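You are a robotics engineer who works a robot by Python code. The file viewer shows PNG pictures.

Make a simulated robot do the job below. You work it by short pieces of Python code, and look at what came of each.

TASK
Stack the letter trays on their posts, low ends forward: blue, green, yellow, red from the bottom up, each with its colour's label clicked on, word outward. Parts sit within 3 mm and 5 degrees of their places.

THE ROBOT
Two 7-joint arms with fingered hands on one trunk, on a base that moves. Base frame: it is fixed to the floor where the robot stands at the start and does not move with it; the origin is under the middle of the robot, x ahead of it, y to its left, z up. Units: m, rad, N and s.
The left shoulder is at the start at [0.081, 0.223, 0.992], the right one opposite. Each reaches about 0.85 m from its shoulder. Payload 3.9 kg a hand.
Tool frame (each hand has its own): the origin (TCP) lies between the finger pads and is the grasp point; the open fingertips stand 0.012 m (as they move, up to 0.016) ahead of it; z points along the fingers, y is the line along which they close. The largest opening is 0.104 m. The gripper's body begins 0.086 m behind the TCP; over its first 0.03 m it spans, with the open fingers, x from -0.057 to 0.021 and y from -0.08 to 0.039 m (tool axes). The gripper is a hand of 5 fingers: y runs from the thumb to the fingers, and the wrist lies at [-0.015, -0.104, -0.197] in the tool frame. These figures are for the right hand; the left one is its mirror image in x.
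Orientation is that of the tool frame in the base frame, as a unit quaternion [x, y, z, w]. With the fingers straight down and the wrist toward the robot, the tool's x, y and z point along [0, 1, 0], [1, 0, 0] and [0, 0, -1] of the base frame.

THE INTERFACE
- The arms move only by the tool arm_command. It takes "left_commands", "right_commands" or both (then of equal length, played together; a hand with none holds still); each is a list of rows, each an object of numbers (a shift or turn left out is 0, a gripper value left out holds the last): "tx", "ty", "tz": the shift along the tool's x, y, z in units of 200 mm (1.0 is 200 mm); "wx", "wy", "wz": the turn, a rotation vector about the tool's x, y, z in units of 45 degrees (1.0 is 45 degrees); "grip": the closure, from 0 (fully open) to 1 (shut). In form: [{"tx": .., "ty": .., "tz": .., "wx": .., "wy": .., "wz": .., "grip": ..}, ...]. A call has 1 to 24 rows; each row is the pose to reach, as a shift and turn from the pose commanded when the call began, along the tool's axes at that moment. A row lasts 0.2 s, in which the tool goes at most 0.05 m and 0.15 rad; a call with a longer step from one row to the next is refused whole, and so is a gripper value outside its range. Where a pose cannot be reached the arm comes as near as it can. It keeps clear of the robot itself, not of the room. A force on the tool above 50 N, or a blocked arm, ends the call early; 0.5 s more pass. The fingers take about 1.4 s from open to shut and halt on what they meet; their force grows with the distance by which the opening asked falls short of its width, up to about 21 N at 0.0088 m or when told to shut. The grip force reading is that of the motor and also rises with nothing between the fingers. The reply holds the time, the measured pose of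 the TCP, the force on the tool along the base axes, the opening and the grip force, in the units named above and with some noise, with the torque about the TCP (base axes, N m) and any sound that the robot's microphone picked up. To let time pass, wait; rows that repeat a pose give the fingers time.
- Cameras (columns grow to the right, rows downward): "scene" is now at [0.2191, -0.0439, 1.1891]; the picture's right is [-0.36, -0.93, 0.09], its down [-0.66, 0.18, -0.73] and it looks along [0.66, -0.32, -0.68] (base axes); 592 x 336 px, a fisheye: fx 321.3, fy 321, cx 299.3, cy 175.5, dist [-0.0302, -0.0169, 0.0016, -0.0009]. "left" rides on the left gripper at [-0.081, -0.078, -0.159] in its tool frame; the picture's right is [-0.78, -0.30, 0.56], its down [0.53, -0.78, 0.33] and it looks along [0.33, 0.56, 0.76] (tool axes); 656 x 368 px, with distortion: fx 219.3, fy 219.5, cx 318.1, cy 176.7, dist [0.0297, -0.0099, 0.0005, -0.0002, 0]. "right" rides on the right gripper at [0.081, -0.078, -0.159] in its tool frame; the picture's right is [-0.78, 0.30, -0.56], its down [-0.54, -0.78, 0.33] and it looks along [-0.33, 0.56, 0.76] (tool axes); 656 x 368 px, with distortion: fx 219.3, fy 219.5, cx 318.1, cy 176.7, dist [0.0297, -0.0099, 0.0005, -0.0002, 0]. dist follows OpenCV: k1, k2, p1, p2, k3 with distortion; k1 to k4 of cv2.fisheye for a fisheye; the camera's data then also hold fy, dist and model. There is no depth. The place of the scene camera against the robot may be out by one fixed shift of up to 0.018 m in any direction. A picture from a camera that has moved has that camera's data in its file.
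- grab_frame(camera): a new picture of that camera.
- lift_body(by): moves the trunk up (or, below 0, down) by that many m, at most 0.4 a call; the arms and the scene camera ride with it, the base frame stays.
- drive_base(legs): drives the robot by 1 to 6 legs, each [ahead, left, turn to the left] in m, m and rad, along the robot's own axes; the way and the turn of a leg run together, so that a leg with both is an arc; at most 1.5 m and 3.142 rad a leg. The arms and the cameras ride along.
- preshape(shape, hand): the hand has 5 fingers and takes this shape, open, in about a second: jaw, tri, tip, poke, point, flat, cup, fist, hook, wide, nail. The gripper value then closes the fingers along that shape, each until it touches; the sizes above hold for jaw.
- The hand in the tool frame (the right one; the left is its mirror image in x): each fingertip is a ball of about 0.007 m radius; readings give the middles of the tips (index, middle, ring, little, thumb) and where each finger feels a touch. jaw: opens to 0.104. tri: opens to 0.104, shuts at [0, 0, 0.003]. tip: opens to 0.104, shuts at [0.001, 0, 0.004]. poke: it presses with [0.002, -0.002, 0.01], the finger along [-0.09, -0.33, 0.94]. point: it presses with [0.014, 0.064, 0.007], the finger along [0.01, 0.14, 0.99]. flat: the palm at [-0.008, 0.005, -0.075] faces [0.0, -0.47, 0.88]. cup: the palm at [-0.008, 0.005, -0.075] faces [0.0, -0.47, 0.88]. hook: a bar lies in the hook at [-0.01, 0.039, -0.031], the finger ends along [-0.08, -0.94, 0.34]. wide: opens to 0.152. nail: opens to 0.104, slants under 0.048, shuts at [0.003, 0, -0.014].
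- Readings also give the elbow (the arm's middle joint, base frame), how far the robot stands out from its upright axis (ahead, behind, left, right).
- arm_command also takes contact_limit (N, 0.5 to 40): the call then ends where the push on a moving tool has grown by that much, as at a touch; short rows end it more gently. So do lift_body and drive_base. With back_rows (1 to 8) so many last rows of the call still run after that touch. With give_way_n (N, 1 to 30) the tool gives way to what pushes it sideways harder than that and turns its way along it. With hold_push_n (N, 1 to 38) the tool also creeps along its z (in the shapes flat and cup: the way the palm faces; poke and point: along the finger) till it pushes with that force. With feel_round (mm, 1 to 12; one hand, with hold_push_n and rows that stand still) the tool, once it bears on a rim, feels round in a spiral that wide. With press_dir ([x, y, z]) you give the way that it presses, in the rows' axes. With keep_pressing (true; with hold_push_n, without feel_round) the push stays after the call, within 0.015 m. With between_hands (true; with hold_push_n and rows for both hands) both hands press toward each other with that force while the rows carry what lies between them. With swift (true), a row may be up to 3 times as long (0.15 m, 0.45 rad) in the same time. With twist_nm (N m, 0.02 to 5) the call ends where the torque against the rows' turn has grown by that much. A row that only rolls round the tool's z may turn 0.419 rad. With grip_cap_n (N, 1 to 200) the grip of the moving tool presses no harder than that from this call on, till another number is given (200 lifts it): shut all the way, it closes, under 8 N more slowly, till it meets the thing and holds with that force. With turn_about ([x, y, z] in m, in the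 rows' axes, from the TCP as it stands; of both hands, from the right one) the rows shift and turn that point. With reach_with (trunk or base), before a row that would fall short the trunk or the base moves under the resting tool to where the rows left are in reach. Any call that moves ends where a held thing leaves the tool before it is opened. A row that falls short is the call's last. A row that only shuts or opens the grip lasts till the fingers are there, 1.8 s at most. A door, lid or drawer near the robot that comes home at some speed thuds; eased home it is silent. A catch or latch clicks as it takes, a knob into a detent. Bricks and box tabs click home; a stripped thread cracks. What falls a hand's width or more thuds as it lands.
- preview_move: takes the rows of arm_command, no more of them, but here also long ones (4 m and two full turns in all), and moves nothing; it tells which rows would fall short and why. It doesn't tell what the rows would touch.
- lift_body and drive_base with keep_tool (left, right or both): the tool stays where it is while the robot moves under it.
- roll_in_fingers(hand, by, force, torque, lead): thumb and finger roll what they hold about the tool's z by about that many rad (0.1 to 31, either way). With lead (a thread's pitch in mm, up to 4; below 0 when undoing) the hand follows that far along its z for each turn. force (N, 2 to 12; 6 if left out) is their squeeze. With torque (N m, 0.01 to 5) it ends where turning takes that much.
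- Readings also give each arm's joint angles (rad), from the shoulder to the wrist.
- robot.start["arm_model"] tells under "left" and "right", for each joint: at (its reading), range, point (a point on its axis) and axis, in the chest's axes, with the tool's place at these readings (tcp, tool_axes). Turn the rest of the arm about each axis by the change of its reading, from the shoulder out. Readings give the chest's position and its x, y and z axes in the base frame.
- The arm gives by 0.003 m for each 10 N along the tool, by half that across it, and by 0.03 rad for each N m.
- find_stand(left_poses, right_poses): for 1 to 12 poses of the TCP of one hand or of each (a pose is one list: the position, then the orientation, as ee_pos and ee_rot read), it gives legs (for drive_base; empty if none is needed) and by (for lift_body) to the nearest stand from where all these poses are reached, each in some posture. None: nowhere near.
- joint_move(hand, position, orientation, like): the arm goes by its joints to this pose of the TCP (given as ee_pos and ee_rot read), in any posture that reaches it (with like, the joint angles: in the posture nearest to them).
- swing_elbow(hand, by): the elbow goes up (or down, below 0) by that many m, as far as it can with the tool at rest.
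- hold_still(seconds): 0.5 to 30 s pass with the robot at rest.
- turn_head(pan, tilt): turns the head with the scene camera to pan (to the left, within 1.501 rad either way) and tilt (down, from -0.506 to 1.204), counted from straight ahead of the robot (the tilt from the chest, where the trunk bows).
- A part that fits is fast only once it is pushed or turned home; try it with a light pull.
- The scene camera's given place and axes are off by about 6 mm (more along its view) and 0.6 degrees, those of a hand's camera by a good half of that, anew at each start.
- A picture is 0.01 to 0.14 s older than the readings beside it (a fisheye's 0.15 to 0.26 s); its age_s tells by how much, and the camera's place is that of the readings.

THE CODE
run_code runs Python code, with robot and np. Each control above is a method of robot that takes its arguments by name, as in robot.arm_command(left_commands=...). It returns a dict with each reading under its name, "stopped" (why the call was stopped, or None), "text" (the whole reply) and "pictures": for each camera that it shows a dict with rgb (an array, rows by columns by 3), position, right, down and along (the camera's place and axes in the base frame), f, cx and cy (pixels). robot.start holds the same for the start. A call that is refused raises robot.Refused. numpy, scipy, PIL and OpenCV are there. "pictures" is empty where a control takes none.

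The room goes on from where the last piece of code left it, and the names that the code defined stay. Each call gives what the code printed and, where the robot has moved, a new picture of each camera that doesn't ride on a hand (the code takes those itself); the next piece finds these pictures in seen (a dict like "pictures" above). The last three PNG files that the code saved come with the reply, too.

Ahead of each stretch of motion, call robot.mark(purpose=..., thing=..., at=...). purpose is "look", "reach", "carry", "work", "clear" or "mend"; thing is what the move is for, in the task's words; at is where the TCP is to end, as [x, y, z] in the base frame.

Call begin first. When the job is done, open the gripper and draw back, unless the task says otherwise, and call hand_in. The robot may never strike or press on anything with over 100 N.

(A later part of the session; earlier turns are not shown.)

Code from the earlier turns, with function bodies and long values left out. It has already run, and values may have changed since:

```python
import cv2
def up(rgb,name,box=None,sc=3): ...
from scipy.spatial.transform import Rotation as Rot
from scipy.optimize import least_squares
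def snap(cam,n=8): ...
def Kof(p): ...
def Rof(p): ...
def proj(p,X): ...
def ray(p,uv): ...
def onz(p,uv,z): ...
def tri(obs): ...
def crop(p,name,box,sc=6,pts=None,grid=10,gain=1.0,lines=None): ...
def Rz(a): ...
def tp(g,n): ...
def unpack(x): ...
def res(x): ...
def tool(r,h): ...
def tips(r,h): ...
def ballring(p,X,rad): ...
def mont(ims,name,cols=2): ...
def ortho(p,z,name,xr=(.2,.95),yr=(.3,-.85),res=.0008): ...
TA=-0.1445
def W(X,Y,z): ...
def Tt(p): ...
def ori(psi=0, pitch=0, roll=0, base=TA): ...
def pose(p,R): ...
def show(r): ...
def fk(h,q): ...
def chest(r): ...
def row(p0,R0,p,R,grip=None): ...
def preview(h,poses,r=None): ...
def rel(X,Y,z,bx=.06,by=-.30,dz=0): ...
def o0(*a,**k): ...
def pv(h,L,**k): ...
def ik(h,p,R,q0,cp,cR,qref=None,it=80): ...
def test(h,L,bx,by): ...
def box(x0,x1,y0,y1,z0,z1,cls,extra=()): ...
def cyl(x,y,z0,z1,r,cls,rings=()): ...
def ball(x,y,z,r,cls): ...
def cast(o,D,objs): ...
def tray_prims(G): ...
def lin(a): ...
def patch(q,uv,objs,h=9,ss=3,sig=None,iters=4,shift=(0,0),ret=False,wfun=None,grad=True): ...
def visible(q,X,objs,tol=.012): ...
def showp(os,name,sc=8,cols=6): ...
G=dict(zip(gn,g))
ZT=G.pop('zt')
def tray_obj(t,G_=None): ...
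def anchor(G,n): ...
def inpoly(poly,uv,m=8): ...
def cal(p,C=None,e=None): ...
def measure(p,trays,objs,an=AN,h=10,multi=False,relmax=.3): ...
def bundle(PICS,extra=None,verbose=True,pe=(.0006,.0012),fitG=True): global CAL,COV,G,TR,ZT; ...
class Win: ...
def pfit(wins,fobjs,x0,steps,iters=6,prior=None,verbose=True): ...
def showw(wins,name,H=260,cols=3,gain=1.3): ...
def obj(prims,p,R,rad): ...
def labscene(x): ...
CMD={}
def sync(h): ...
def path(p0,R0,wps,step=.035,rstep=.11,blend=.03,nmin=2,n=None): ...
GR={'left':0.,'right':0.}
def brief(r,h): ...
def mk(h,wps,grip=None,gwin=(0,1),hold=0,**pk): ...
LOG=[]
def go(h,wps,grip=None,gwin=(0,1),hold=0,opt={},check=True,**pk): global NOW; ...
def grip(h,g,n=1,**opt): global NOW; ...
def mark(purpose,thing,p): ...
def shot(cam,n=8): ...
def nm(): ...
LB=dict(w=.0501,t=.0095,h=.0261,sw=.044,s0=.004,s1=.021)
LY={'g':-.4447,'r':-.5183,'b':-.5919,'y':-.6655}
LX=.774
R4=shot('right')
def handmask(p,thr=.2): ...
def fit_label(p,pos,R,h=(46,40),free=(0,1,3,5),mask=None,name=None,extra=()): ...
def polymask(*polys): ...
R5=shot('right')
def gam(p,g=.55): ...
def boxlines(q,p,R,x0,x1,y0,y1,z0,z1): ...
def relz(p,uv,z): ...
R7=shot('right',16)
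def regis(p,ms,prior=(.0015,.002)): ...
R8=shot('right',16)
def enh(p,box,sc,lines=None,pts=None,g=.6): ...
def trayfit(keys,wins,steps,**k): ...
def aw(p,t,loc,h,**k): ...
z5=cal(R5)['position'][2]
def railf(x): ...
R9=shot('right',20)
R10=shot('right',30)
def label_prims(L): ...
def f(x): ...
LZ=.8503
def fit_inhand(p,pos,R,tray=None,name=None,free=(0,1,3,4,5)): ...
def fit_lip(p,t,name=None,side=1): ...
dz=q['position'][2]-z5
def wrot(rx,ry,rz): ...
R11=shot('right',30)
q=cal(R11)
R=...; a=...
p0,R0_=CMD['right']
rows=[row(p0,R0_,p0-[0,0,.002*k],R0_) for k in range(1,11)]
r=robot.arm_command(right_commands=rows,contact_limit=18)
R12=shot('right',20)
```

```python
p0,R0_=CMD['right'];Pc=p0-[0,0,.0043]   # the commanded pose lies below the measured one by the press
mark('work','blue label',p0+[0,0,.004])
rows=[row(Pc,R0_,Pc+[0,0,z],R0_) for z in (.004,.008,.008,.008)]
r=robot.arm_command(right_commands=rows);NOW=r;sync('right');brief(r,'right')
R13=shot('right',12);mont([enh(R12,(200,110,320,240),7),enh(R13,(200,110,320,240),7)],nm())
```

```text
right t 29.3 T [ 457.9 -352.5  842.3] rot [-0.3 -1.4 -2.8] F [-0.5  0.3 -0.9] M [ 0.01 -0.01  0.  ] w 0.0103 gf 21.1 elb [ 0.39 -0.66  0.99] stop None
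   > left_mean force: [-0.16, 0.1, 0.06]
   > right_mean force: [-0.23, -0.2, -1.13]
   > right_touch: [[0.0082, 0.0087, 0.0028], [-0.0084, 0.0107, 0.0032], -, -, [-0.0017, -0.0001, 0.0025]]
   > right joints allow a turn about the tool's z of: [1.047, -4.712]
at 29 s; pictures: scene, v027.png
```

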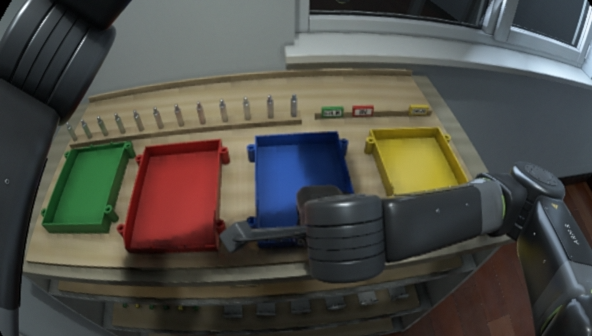

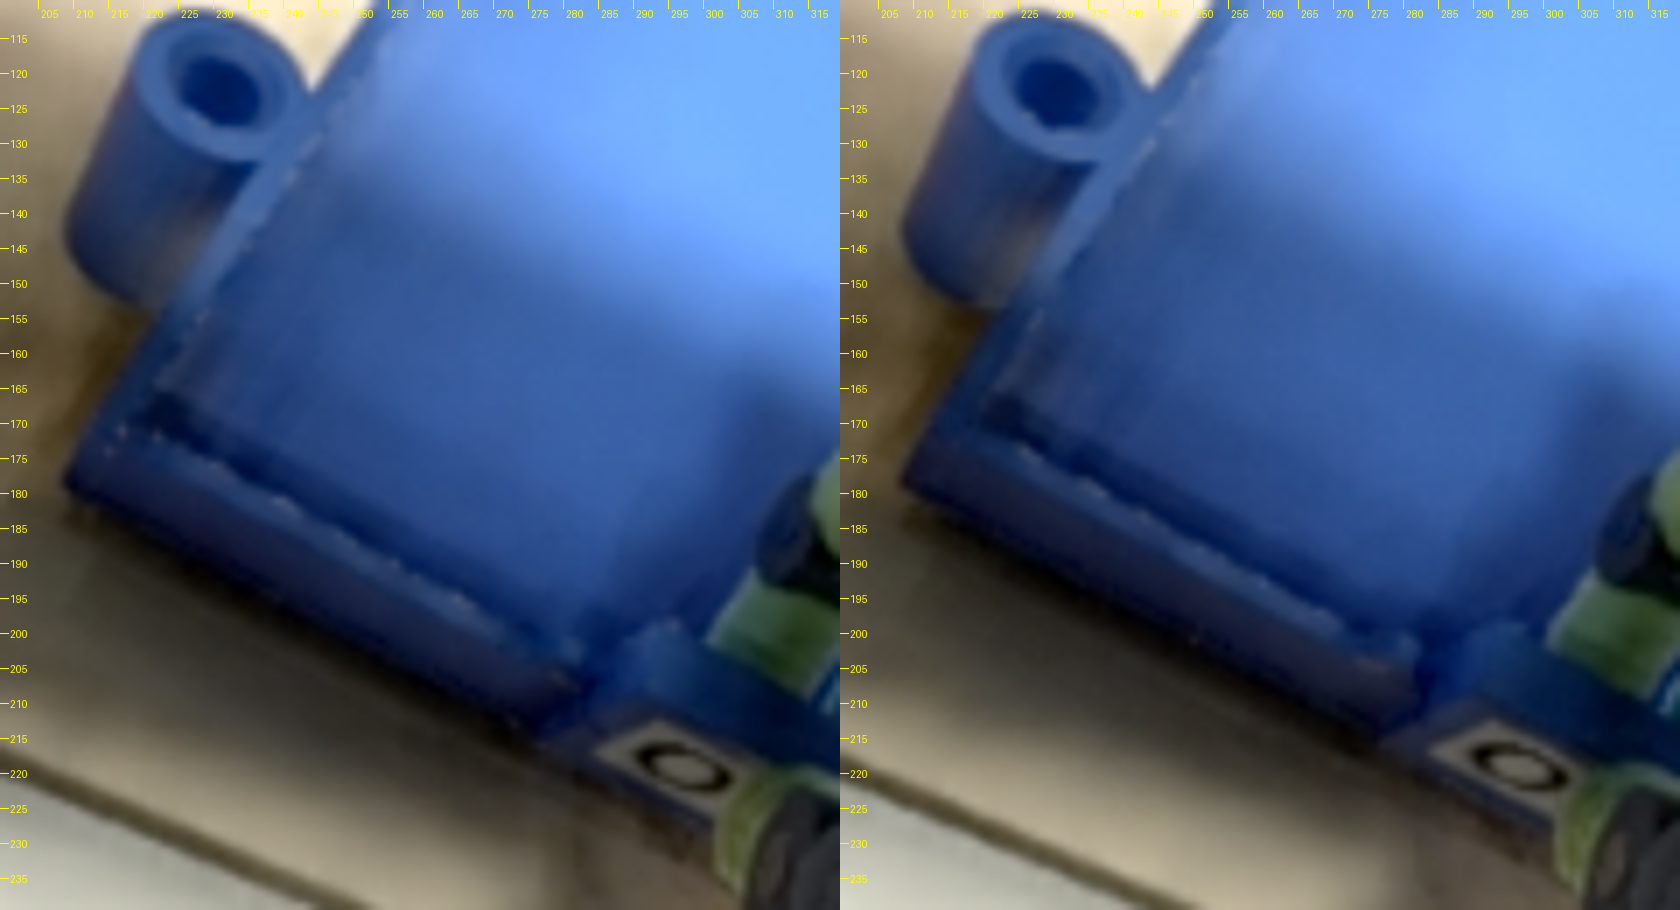

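```python
p0,R0_=CMD['right'];mark('clear','blue label',p0+[0,0,.05])
rows=[row(p0,R0_,p0-[0,0,.0015],R0_),row(p0,R0_,p0-[0,0,.0015],R0_,.62)]
r=robot.arm_command(right_commands=rows);NOW=r;GR['right']=.62;sync('right');brief(r,'right')
p0=CMD['right'][0]
pg=W(LX+.0045,LY['y'],.8445)
mark('reach','yellow label',pg)
r=go('right',[(p0+[0,0,.045],ori(0)),(p0+W(.04,-.04,.06),ori(0)),(pg+W(-.02,.02,.05),ori(0)),(pg+[0,0,.03],ori(0)),(pg,ori(0))],blend=.02)
Ry=shot('right');Sy=shot('scene')
q=cal(Ry);crop(Ry,nm(),(220,150,400,320),6,lines=boxlines(q,W(LX,LY['y'],LZ),Rz(TA),-.0046,.0046,-.025,.025,-.0253,0),gain=1.3)
enh(Sy,(235,120,375,260),8).save(nm())
```

```text
right t 31.2 T [ 458.9 -354.1  842.5] rot [-0.3 -1.4 -2.8] F [ 0.1 -0.5  0.9] M [-0.    0.01 -0.03] w 0.038 gf 0.0 elb [ 0.38 -0.66  0.98] stop None
   > right joints allow a turn about the tool's z of: [1.047, -4.712]
right t 35.0 T [ 777.3 -665.5  844.2] rot [ 0.2 -0.1 -0.2] F [-0.6  0.  -0.3] M [ 0.02  0.01 -0.01] w 0.038 gf 0.0 elb [ 0.37 -0.71  1.05] stop None
   > right joints allow a turn about the tool's z of: [1.222, -0.524]
at 35 s; pictures: scene, v028.png, v029.png
```

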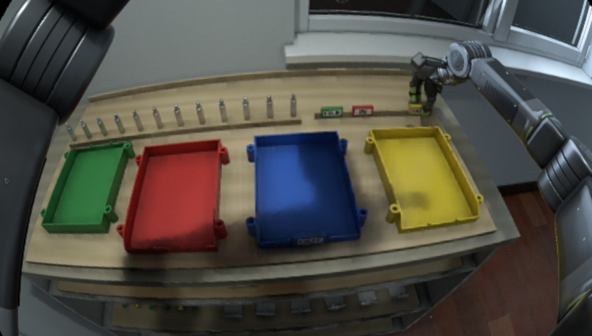

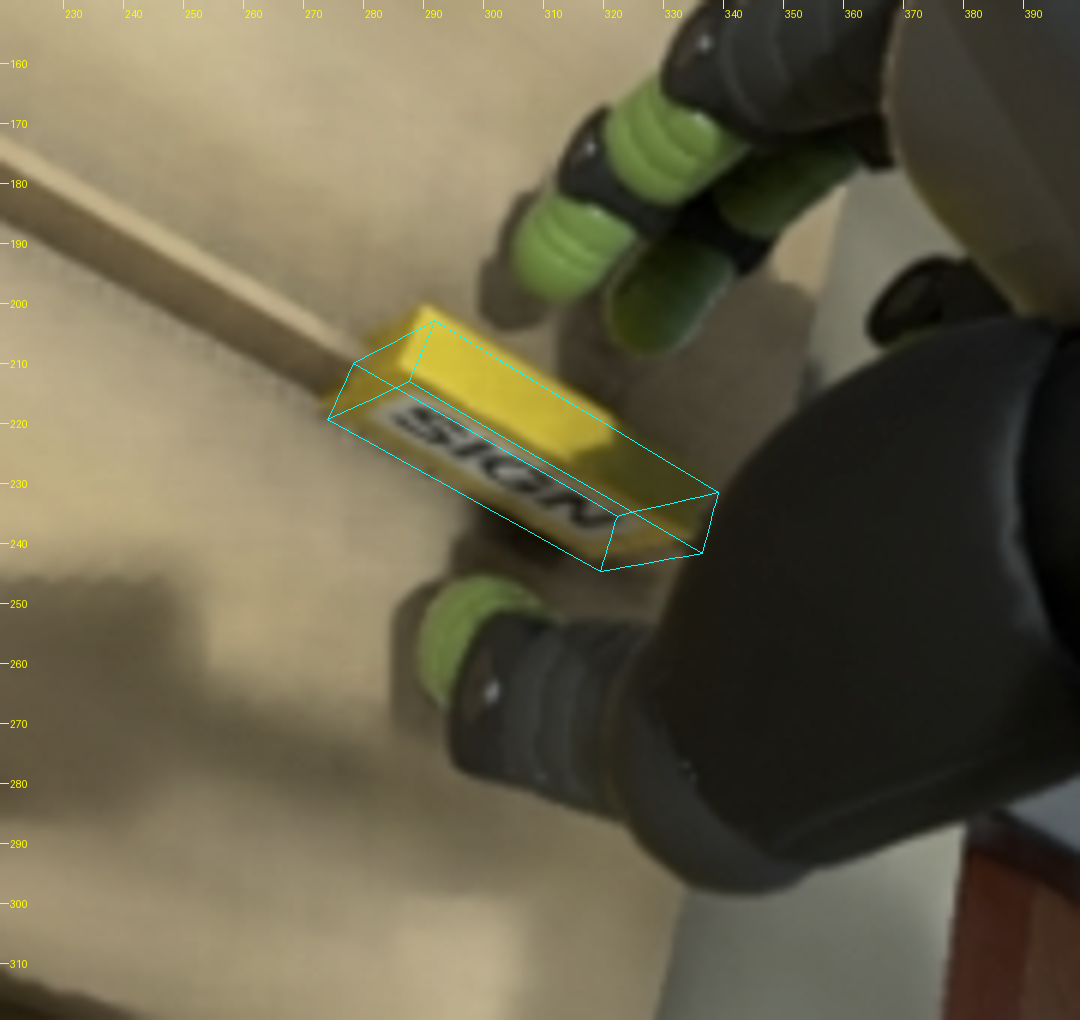

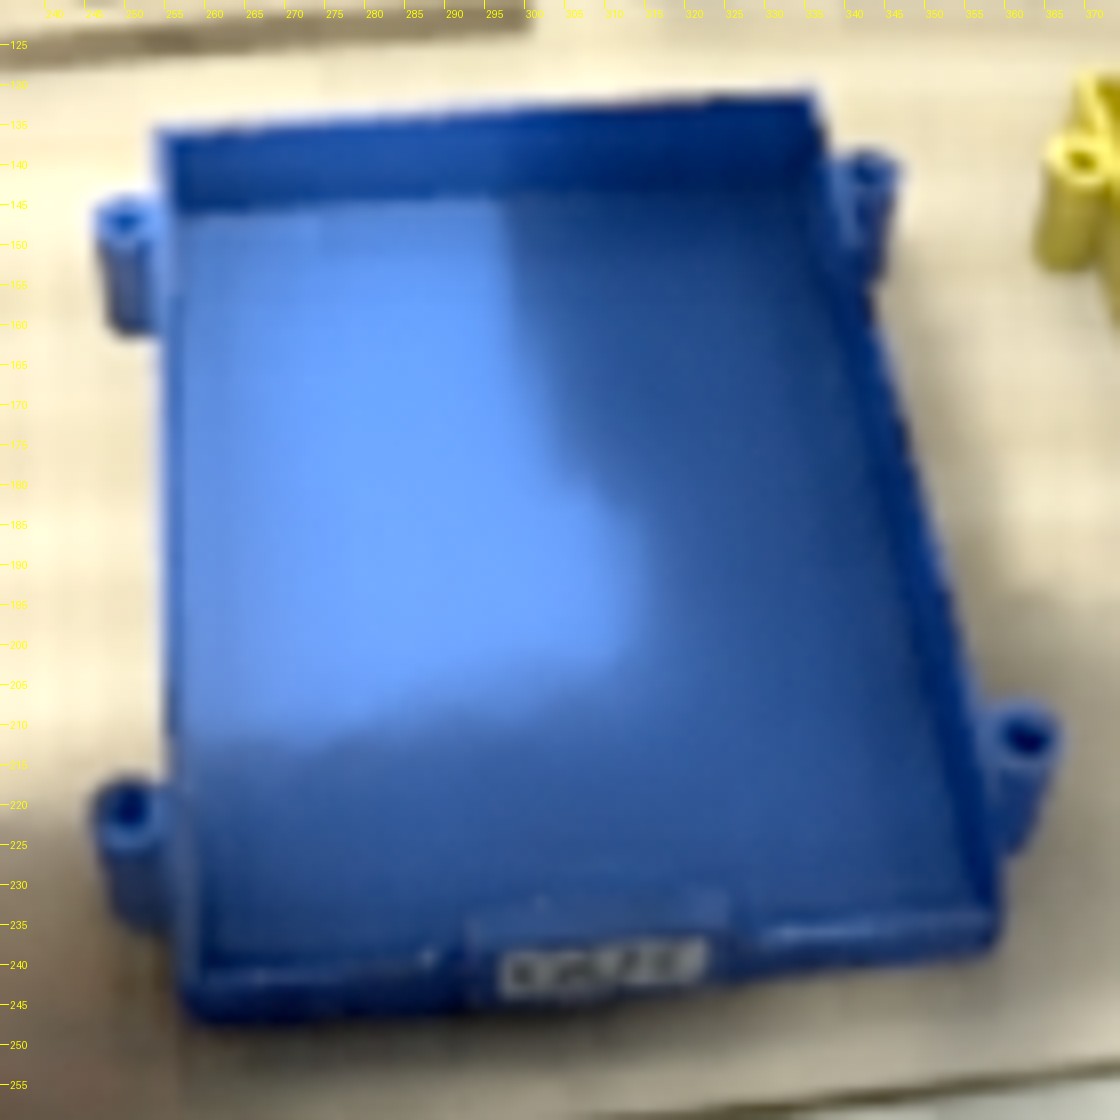

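```python
src=r'''
from scipy.ndimage import map_coordinates
def edge_meas(q,A,B,img,n,rng=2.5,ok=None):
    """for points on the 3D segment A-B: offset (px) along the normal to the strongest colour step"""
    out=[];ts=(np.arange(n)+.5)/n;P=A+np.outer(ts,B-A);uv=proj(q,P);tg=proj(q,P+(B-A)*1e-3)-uv;tg/=np.linalg.norm(tg,axis=1)[:,None];nn=np.stack([-tg[:,1],tg[:,0]],1);s=np.arange(-rng-.75,rng+.76,.25)
    for t,c,n_,tt in zip(ts,uv,nn,tg):
        if ok is not None and not ok(c): continue
        pr=0
        for a in(-.8,0,.8):
            xy=c+a*tt+np.outer(s,n_);pr=pr+np.stack([map_coordinates(img[k],[xy[:,1],xy[:,0]],order=3,prefilter=False,mode='nearest') for k in range(3)],1)/3
        g=np.linalg.norm(pr[4:]-pr[:-4],axis=1);sc=s[2:-2];gw=g*np.exp(-(sc/(rng*1.3))**2/2);k=gw.argmax()
        while 0<k<len(g)-1 and max(g[k-1],g[k+1])>g[k]: k+=1 if g[k+1]>g[k-1] else -1
        if k==0 or k==len(g)-1 or g[k]<.012: continue
        d=sc[k]+.25*.5*(g[k-1]-g[k+1])/(g[k-1]-2*g[k]+g[k+1]-1e-12);out.append((t,c+d*n_,n_,min(1,g[k]/.04)))
    return out
def prep(p): 
    from scipy.ndimage import spline_filter
    a=(p['f32']/255)**.6;return [spline_filter(a[...,k].astype(float),3) for k in range(3)]
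def edge_fit(ps,segs,pos,R,prior,ok=None,rngs=(3,2,1.5),name=None,box=None,sc=12):
    """pose (pos,R) of a rigid set of segments [(A,B,n)] from edges; prior: sd of shift and turn in its own axes"""
    ps=ps if isinstance(ps,list) else [ps];oks=ok if isinstance(ok,list) else [ok]*len(ps);sg=segs if isinstance(segs,tuple) else (segs,)*len(ps);qs=[cal(p) for p in ps];ims=[prep(p) for p in ps];x=np.zeros(6)
    PO=lambda x:(pos+R@x[:3],R@Rot.from_rotvec(x[3:]).as_matrix())
    for rng in rngs:
        p_,R_=PO(x);M=[]
        for q,im,o,S in zip(qs,ims,oks,sg):
            m=[(np.array(A)+t*(np.array(B)-np.array(A)),c,n_,w) for A,B,n in S for t,c,n_,w in edge_meas(q,p_+R_@A,p_+R_@B,im,n,rng,o)]
            M.append([np.array(z) for z in zip(*m)] if m else None)
        def res(x):
            p_,R_=PO(x);return np.concatenate([((proj(q,m[0]@R_.T+p_)-m[1])*m[2]).sum(1)*m[3]/.4 for q,m in zip(qs,M) if m]+[x/prior])
        so=least_squares(res,x,loss='soft_l1',x_scale=np.minimum(prior,[.001]*3+[.02]*3));x=so.x
    p_,R_=PO(x)
    if name is not None:
        ims_=[]
        for p,q,m,S in zip(ps,qs,M,sg):
            if not m: continue
            b=box or tuple(int(v) for v in np.r_[np.maximum(m[1].min(0)-10,0),m[1].max(0)+10])
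            ims_.append(enh(p,b,sc if box else max(2,int(900/max(b[2]-b[0],b[3]-b[1]))),lines=[proj(q,np.linspace(p_+R_@A,p_+R_@B,8)) for A,B,n in S],pts=m[1]))
        if isinstance(name,list): name+=ims_
        else: mont(ims_,name,2)
    return p_,R_,np.sqrt(np.mean(so.fun**2))
def label_segs():
    t,w,h,a,b,s=LB['t']/2,LB['w']/2,LB['h'],LB['s0'],LB['s1'],LB['sw']/2
    return [((t,w-.001,0),(t,-w+.002,0),22),((t-.001,w,0),(-t+.001,w,0),4),((-t,w-.002,0),(-t,-w+.002,0),22),((-t,s,-a-.002),(-t,s,-b+.002),6),((-t,s-.001,-b),(-t,-s,-b),20),((-t,s-.001,-a),(-t,-s,-a),20),((t,w,-.001),(t,w,-.011),3)]
def label_ok(p):
    """not behind the thumb"""
    q=cal(p);pt,Rt=tool(p['now'],'right');c=proj(q,pt+Rt@np.array(p['now']['right_fingertips'][4]))[0]+[3.0,2.5]
    P=np.array([c+[-12,12],c+[-11,-4],c+[-6,-9.5],c+[3,-11],c+[13,-7],(338,c[1]-5),(345,205),(400,200),(400,320),(290,320)],np.float32)
    return lambda uv:cv2.pointPolygonTest(P,(float(uv[0]),float(uv[1])),True)<-1
def eul(R): return np.degrees(Rot.from_matrix(Rz(-TA)@R).as_rotvec())
def relpose(pa,pos,R,pb):
    """a pose that rides with the camera from picture pa to picture pb"""
    a,b=cal(pa),cal(pb);M=Rof(b)@Rof(a).T;return b['position']+M@(pos-a['position']),M@R
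'''
exec(src);open('lib6.py','w').write(src)
PRL=np.array([.003,.003,.0003,.02,.05,.06])
lp,lR,e=edge_fit(Ry,label_segs(),W(LX+.001,LY['y']+.002,LZ),Rz(TA),PRL,label_ok(Ry));print('on rail',Tt(lp)*1000,eul(lR),e)
r=grip('right',1.0)
Ry2=shot('right');lp2,lR2,e=edge_fit(Ry2,label_segs(),lp,lR,PRL,label_ok(Ry2));print('held',Tt(lp2)*1000,eul(lR2),e)
pt=tool(NOW,'right')[0];off=lp2-pt;print('label top from TCP',Tt(off)*1000)
p0=CMD['right'][0];ob=tray_obj('y');lip=ob['p']+ob['R']@[G['xf']+G['t']/2,0,G['hf']]
tgt=np.r_[(lip-off)[:2],p0[2]+.0175]
mark('carry','yellow label',tgt-[0,0,.02])
r=go('right',[(p0+[0,0,.03],ori(0)),(p0+W(-.03,.01,.06),ori(0)),(tgt+W(.02,0,.04),ori(0)),(tgt+[0,0,.015],ori(0)),(tgt,ori(0))],step=.032,blend=.02)
Ry3=shot('right',20);up(Ry3['rgb'],nm(),sc=2.5)
a,b=relpose(Ry2,lp2,lR2,Ry3);lp3,lR3,e=edge_fit(Ry3,label_segs(),a,b,PRL,label_ok(Ry3),name=nm(),box=(255,180,345,245));print('hover',Tt(lp3)*1000,eul(lR3),e,[(Tt(lp3+lR3@[0,s*.025,-.024])*1000).round(1) for s in(1,-1)])
print('lip',fit_lip(Ry3,'y',nm())*1000)
```

```text
on rail [ 775.3467 -663.7815  850.2667] [-2.5363 -4.1744 -0.3413] 1.4321644386934094
right t 37.2 T [ 779.8 -666.3  844.4] rot [ 0.  -0.3 -0.3] F [ 2.8 -1.7 -0.3] M [-0.05 -0.03 -0.07] w 0.0041 gf 21.5 elb [ 0.37 -0.71  1.05] stop None
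   > left_mean force: [0.06, -0.34, 0.03]
   > right_mean force: [1.0, -0.33, 0.04]
   > right_touch: [[0.0115, 0.0049, 0.0041], [-0.0081, 0.005, 0.0037], -, -, [0.001, -0.0044, 0.0014]]
   > right joints allow a turn about the tool's z of: [1.222, -0.524]
   tips [[0.012, 0.0088, 0.0043], [-0.0077, 0.0106, 0.0037], [-0.0248, -0.0069, -0.0607], [-0.0351, -0.0073, -0.0661], [0.0006, -0.0084, 0.0022]]
held [ 773.8629 -665.635   850.2095] [-5.7051 -5.4412 -1.7218] 1.4158301782084721
label top from TCP [-5.9036  0.6242  5.8095]
right t 41.2 T [ 463.1 -593.8  862.4] rot [0.1 0.2 0.3] F [ 0.3 -0.4  0.2] M [0.01 0.01 0.  ] w 0.0025 gf 21.1 elb [ 0.16 -0.83  1.09] stop None
   > right_touch: [[0.0085, 0.0055, 0.0041], [-0.0074, 0.0041, 0.0027], -, -, [0.0011, -0.0058, 0.0031]]
   > right joints allow a turn about the tool's z of: [1.745, -4.014]
hover [ 456.7357 -593.7965  867.9464] [-6.0891 -5.8901 -4.6296] 1.322496303286694 [array([ 461.2, -571.7,  841.7]), array([ 456.9, -621.2,  846.7])]
lip [ 457.7527 -596.119   837.9618]
at 41 s; pictures: scene, v030.png, v032.png
```

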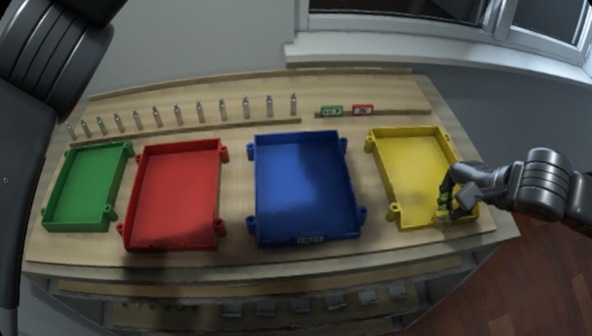

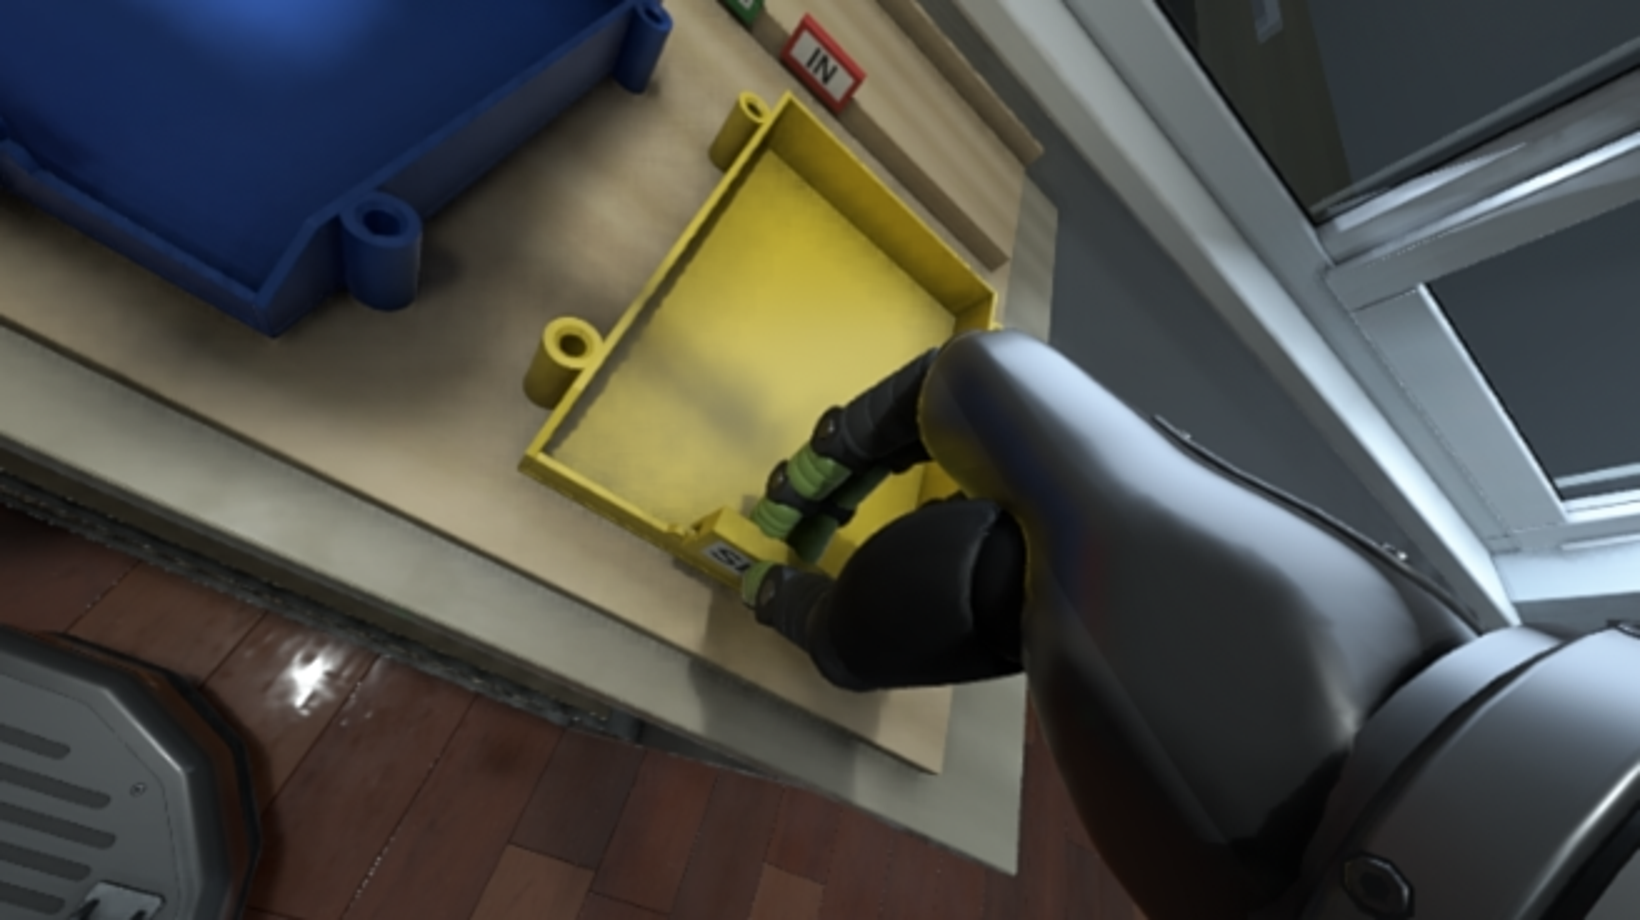

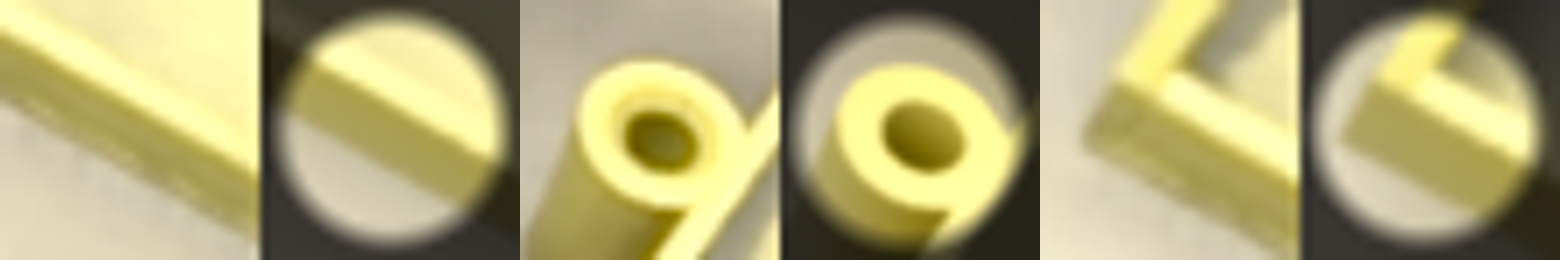

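View /workdir/runs/start0/v031.png

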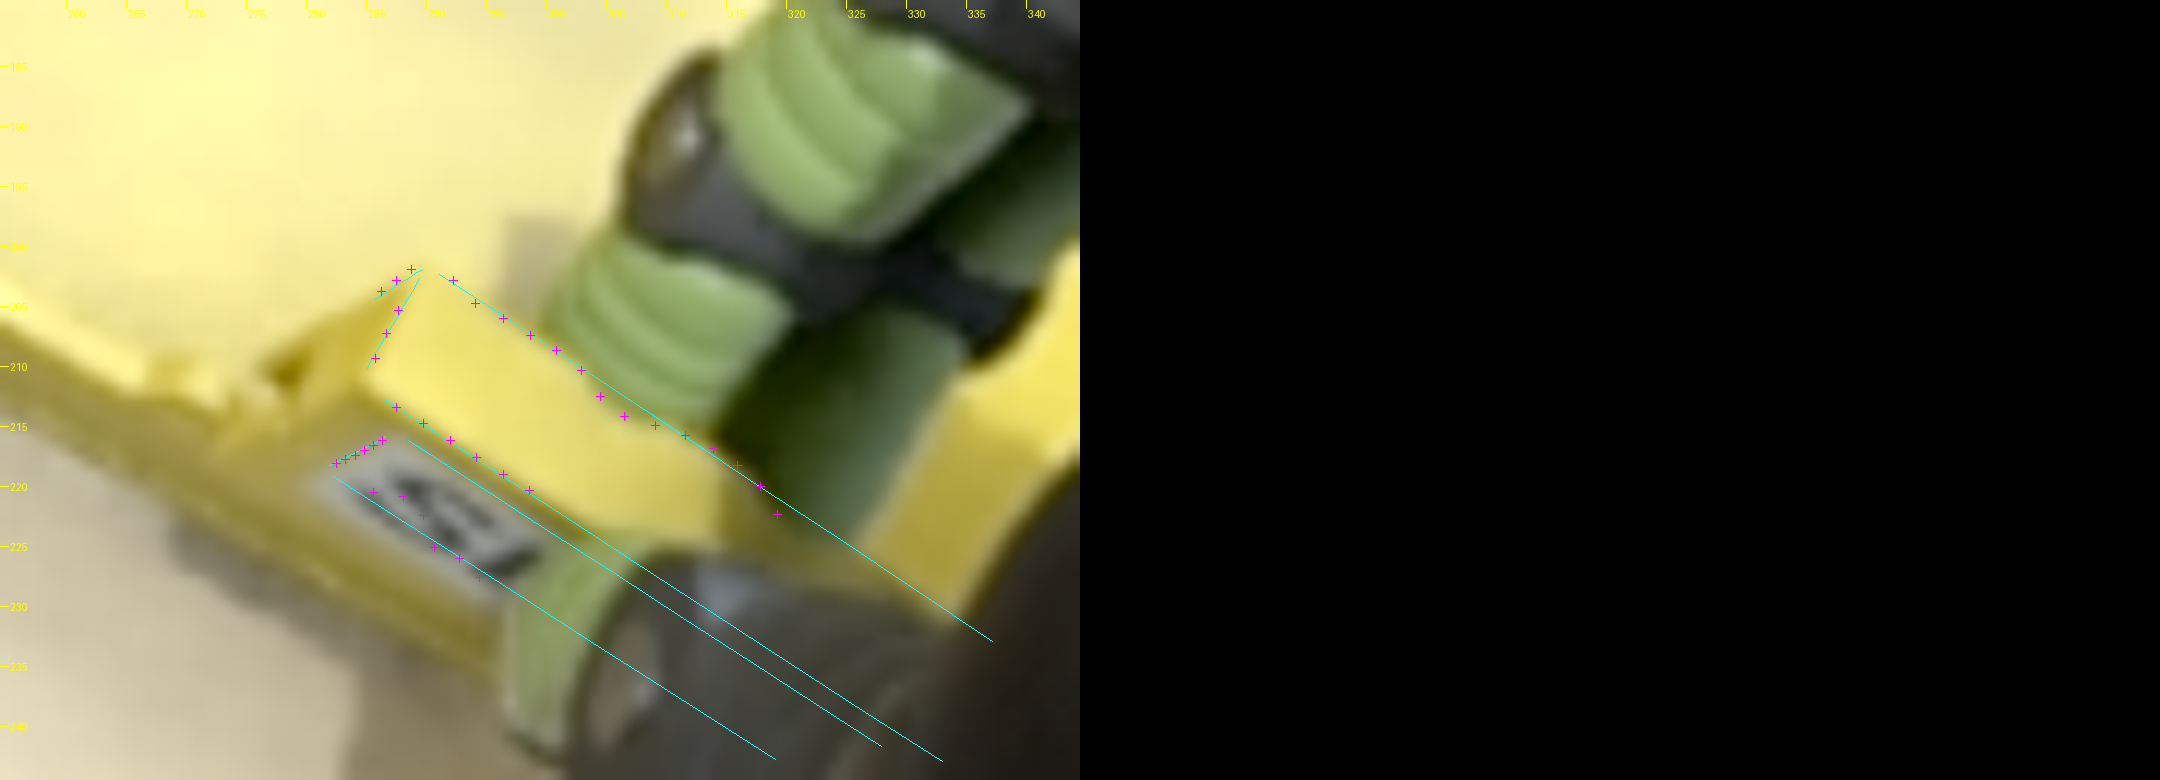

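```python
print(NOW['right_fingertips'])
b=(265,190,345,250)
mont([enh(Ry,b,11),enh(Ry2,b,11),enh(Ry3,b,11),enh(R5,b,11)],nm())
```

```text
[[0.0073, 0.0091, 0.0041], [-0.0076, 0.0076, 0.0034], [-0.0249, -0.0033, -0.0662], [-0.037, -0.0068, -0.0698], [0.0013, -0.0101, 0.0021]]
at 41 s; pictures: v033.png
```

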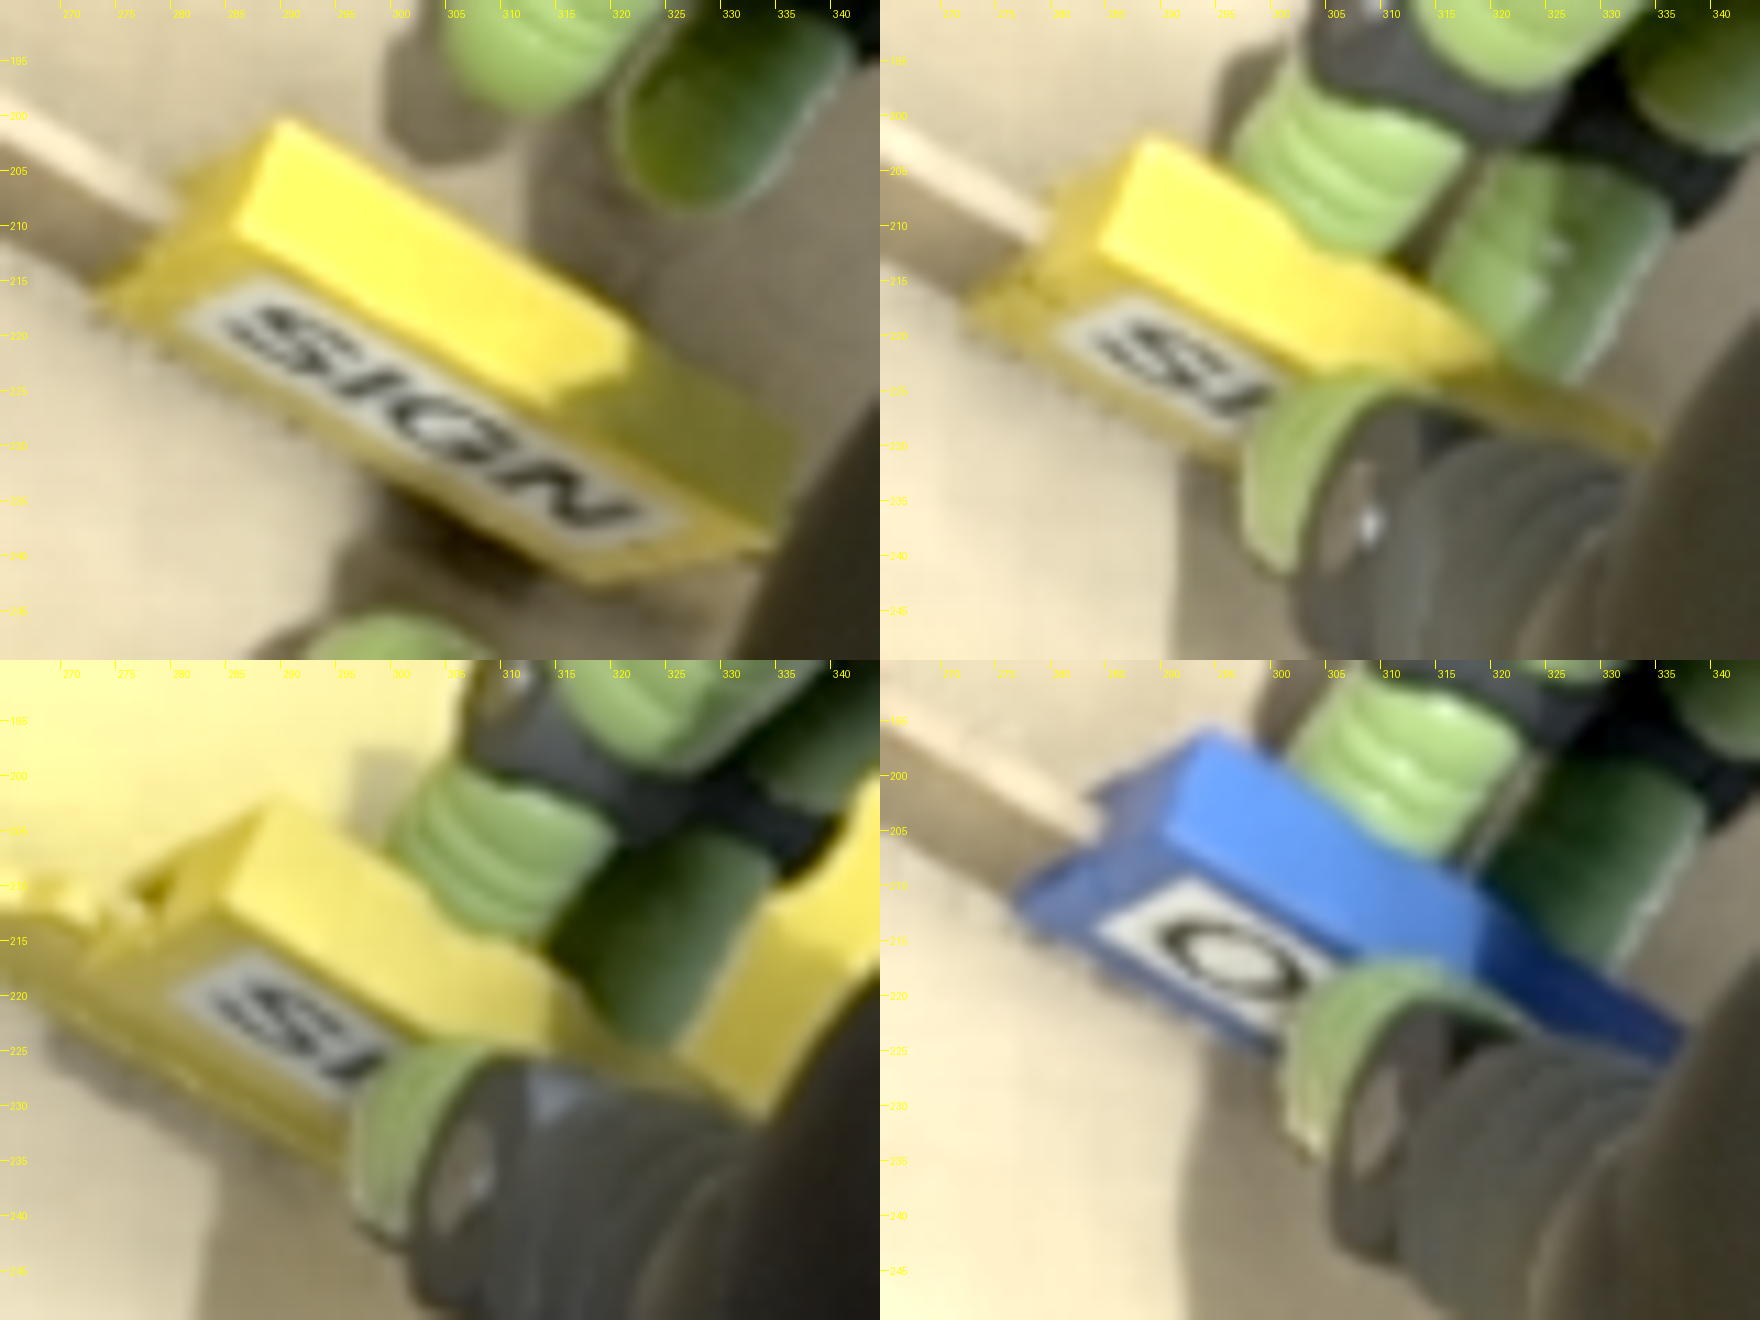

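```python
src=r'''
def face_pts():
    t,w,h=LB['t']/2,LB['w']/2,LB['h'];ys=np.arange(w+.0015,-w,-.0006)
    F=np.array([(-t,y,z) for y in ys[3:] for z in np.arange(-.0235,.0001,.0009)]);Tp=np.array([(x,y,0) for y in ys[1:] for x in np.arange(-t,t+.0013,.0006)])
    return F,Tp
def track_label(pa,pos,R,pb,pos0=None,R0=None,prior=(.003,.003,.0004,.012,.05,.06),name=None):
    """pose of the label in picture pb from its look in picture pa (pose pos,R there)"""
    qa,qb=cal(pa),cal(pb);ia,ib=prep(pa),prep(pb);oka,okb=label_ok(pa),label_ok(pb)
    if pos0 is None: pos0,R0=relpose(pa,pos,R,pb)
    samp=lambda im,uv:np.stack([map_coordinates(im[k],[uv[:,1],uv[:,0]],order=3,prefilter=False) for k in range(3)],1)
    F,Tp=face_pts();t,w=LB['t']/2,LB['w']/2
    groups=[F,Tp[(Tp[:,1]>w-.006)&(Tp[:,0]<t-.002)],np.array([(-t+a,y,0) if a>0 else (-t,y,a*2) for y in np.arange(w-.002,0,-.0006) for a in np.arange(-.0015,.003,.0005)])]
    x=np.zeros(6);PO=lambda x:(pos0+R0@x[:3],R0@Rot.from_rotvec(x[3:]).as_matrix());prior=np.array(prior)
    for rep in range(3):
        p_,R_=PO(x);Gs=[]
        for P in groups:
            ua=proj(qa,P@R.T+pos);ub=proj(qb,P@R_.T+p_);k=np.array([oka(a) and okb(b) for a,b in zip(ua,ub)])
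            if k.sum()>20: Gs.append((P[k],samp(ia,ua[k])))
        def res(x):
            p_,R_=PO(x);r=[]
            for P,A in Gs:
                B=samp(ib,proj(qb,P@R_.T+p_))
                for k in range(3):
                    M=np.c_[A[:,k],np.ones(len(A)),P[:,1]*50,(P[:,0]+P[:,2])*50];r.append((B[:,k]-M@np.linalg.lstsq(M,B[:,k],rcond=None)[0])/.05)
            return np.r_[np.concatenate(r),x/prior]
        best=None
        for d in ([0,-.001,.001,-.002] if rep==0 else [0]):
            so=least_squares(res,x+[d,0,0,0,0,0],x_scale=[.001]*3+[.02]*3,diff_step=None,max_nfev=15)
            if best is None or so.cost<best.cost: best=so
        x=best.x
    p_,R_=PO(x)
    if name: enh(pb,(255,180,345,245),12,lines=[proj(qb,np.linspace(p_+R_@A,p_+R_@B,8)) for A,B,n in label_segs()]).save(name)
    print('label',(Tt(p_)*1000).round(1),'rot',eul(R_).round(1),'mouth',[(Tt(p_+R_@[0,s*.025,-.024])*1000).round(1) for s in(1,-1)],'cost',round(best.cost,1))
    return p_,R_
def label_from_corners(p,pts,pos0):
    t,w,h=LB['t']/2,LB['w']/2,LB['h'];D={'bl':(t,w,0),'fl':(-t,w,0),'br':(t,-w,0),'fr':(-t,-w,0)};q=cal(p)
    f=lambda x:np.concatenate([proj(q,pos0+W(x[0],x[1],0)+Rz(TA+x[2])@D[k])[0]-uv for k,uv in pts.items()])
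    so=least_squares(f,[0,0,0]);x=so.x;print(so.fun.round(2),np.degrees(x[2]));return pos0+W(x[0],x[1],0),Rz(TA+x[2])
'''
exec(src);open('lib7.py','w').write(src)
lp,lR=label_from_corners(Ry,dict(bl=(289.8,200.0),fl=(285.7,210.2),br=(338.5,229),fr=(335.5,239.5)),W(LX,LY['y'],LZ));print(Tt(lp))
a,b=track_label(Ry,lp,lR,Ry2)
lp3,lR3=track_label(Ry,lp,lR,Ry3,name=nm())
# the same for the blue label, whose pressing is known
lpb,lRb=label_from_corners(R4,dict(bl=(293.8,195.0),fl=(289.6,204.8),br=(339.7,224),fr=(336.5,234)),W(LX,LY['b'],LZ));print(Tt(lpb))
for p in(R5,R7,R8,R9,R10,R11,R12): track_label(R4,lpb,lRb,p)
print(fit_lip(R12,'b'))
```

```text
[ 0.58  0.25  0.3   0.15 -0.77  0.09 -0.4  -0.4 ] 0.04114019586162478
[ 0.7753 -0.6634  0.8503]
label [ 774.5 -665.3  849.2] rot [-1.3 -0.   0.1] mouth [array([ 774.4, -640.9,  824.7]), array([ 774.6, -690.8,  825.8])] cost 288.3
label [ 457.2 -593.5  867.3] rot [-0.2  0.2 -2.1] mouth [array([ 458. , -568.6,  843.2]), array([ 456.2, -618.6,  843.3])] cost 268.6
[-0.23 -0.09 -0.33 -0.17  0.08  0.26  0.64 -0.04] -0.1982073457442823
[ 0.7742 -0.5912  0.8503]
label [ 774.5 -591.5  850.6] rot [ 0.1  0.2 -0.1] mouth [array([ 774.4, -566.5,  826.6]), array([ 774.3, -616.5,  826.5])] cost 239.3
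label [ 456.4 -355.   860.7] rot [-0.5  2.8  0.1] mouth [array([ 455.2, -330.2,  836.5]), array([ 455.3, -380.2,  837. ])] cost 188.7
label [ 457.9 -354.1  861. ] rot [ 1.8  3.7 -0.3] mouth [array([ 456.5, -328.3,  837.8]), array([ 456.2, -378.3,  836.2])] cost 317.0
label [ 459.2 -354.4  859.8] rot [3.1 4.9 3.2] mouth [array([ 455.8, -328.2,  837.3]), array([ 458.4, -378. ,  834.5])] cost 345.8
label [ 458.6 -353.5  862. ] rot [2.4 4.1 3.1] mouth [array([ 455.6, -327.6,  839.1]), array([ 458.2, -377.5,  837. ])] cost 339.6
label [ 458.8 -353.8  862.4] rot [2.9 2.3 0.7] mouth [array([ 457.6, -327.7,  839.7]), array([ 458.1, -377.6,  837.2])] cost 301.9
label [ 457.4 -353.7  848.2] rot [ 1.7  0.5 -0.4] mouth [array([ 457.4, -328. ,  825. ]), array([ 457.1, -378. ,  823.5])] cost 193.8
[ 0.4564 -0.3522  0.838 ]
at 41 s; pictures: v034.png
```

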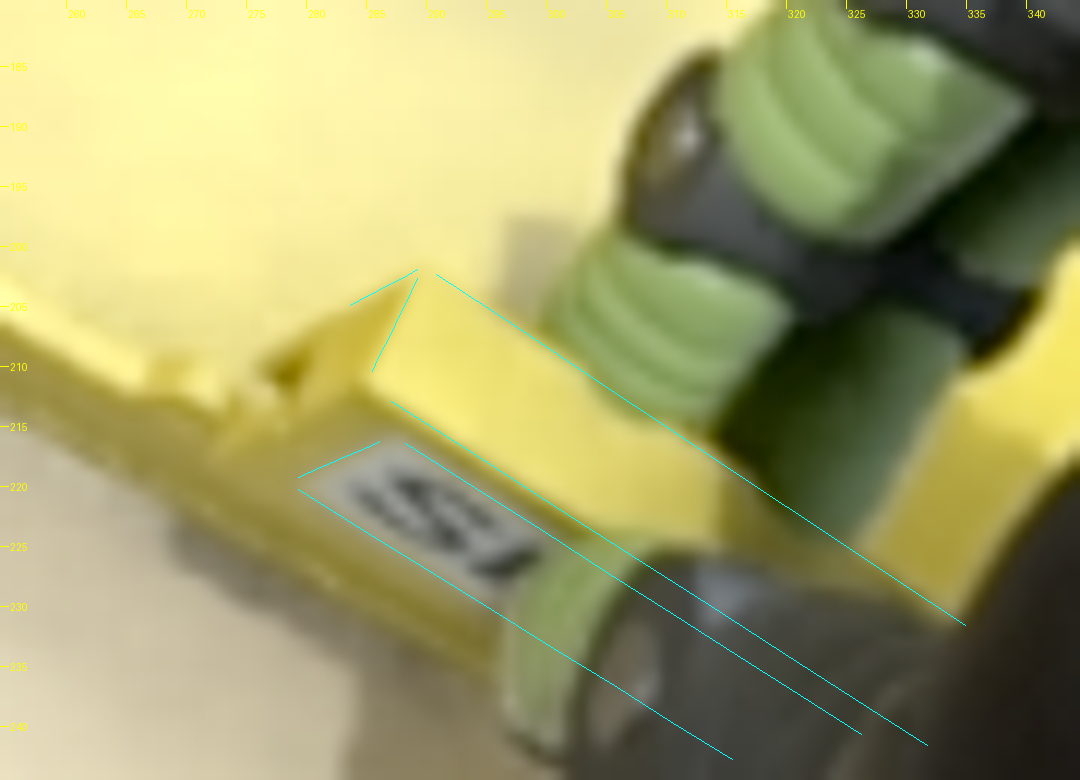

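```python
def label_correction(p,lp,lR,lip,lipyaw=0.):
    """new tool pose that sets the label upright over the lip"""
    p0,R0_=CMD['right'];e=eul(lR);dR=wrot(0,-e[1],lipyaw-e[2]);pt=tool(p['now'],'right')[0]
    mouth=lp+lR@[0,0,-.024];m2=pt+dR@(mouth-pt);d=W(lip[0]+.0006,lip[1]-.0003,0)-m2;d[2]=0
    print('shift',(Tt(d)*1000).round(1),'turn',(-e).round(1));return p0+d,dR@R0_
def press_label(p1,R1,drop,limit=18):
    global NOW
    p0,R0_=CMD['right'];zs=np.r_[.0005,.0015,np.arange(.0035,drop+.0001,.002)]
    rows=[row(p0,R0_,p1-[0,0,z],R1) for z in zs]
    r=robot.arm_command(right_commands=rows,contact_limit=limit);NOW=r;LOG.append(r);brief(r,'right')
    if r['stopped']: sync('right')
    else: CMD['right']=(p1-[0,0,zs[-1]],R1)
    return r
lipy=fit_lip(Ry3,'y');p1,R1=label_correction(Ry3,lp3,lR3,lipy)
mark('work','yellow label',p1-[0,0,.02])
r=press_label(p1,R1,.0256)
Ry4=shot('right');track_label(Ry,lp,lR,Ry4,name=nm());print(fit_lip(Ry4,'y'))
```

```text
shift [ 1.2 -2.6  0. ] turn [ 0.2 -0.2  2.1]
right t 44.3 T [ 464.1 -596.1  843. ] rot [ 0.1 -0.8  2. ] F [-1.5  0.3 13.6] M [ 0.01  0.03 -0.02] w 0.0033 gf 21.6 elb [ 0.16 -0.83  1.09] stop None
   > right_touch: [[0.0075, 0.0048, 0.0039], [-0.0098, 0.0039, 0.0033], -, -, [-0.0015, -0.0048, 0.0033]]
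   > right joints allow a turn about the tool's z of: [1.92, -4.014]
   > heard: snap
label [ 459.  -596.7  848.5] rot [-0.4  0.4 -0.3] mouth [array([ 459. , -571.9,  824.3]), array([ 458.7, -621.9,  824.7])] cost 366.9
[ 0.4573 -0.5955  0.838 ]
at 44 s; pictures: scene, v035.png
```

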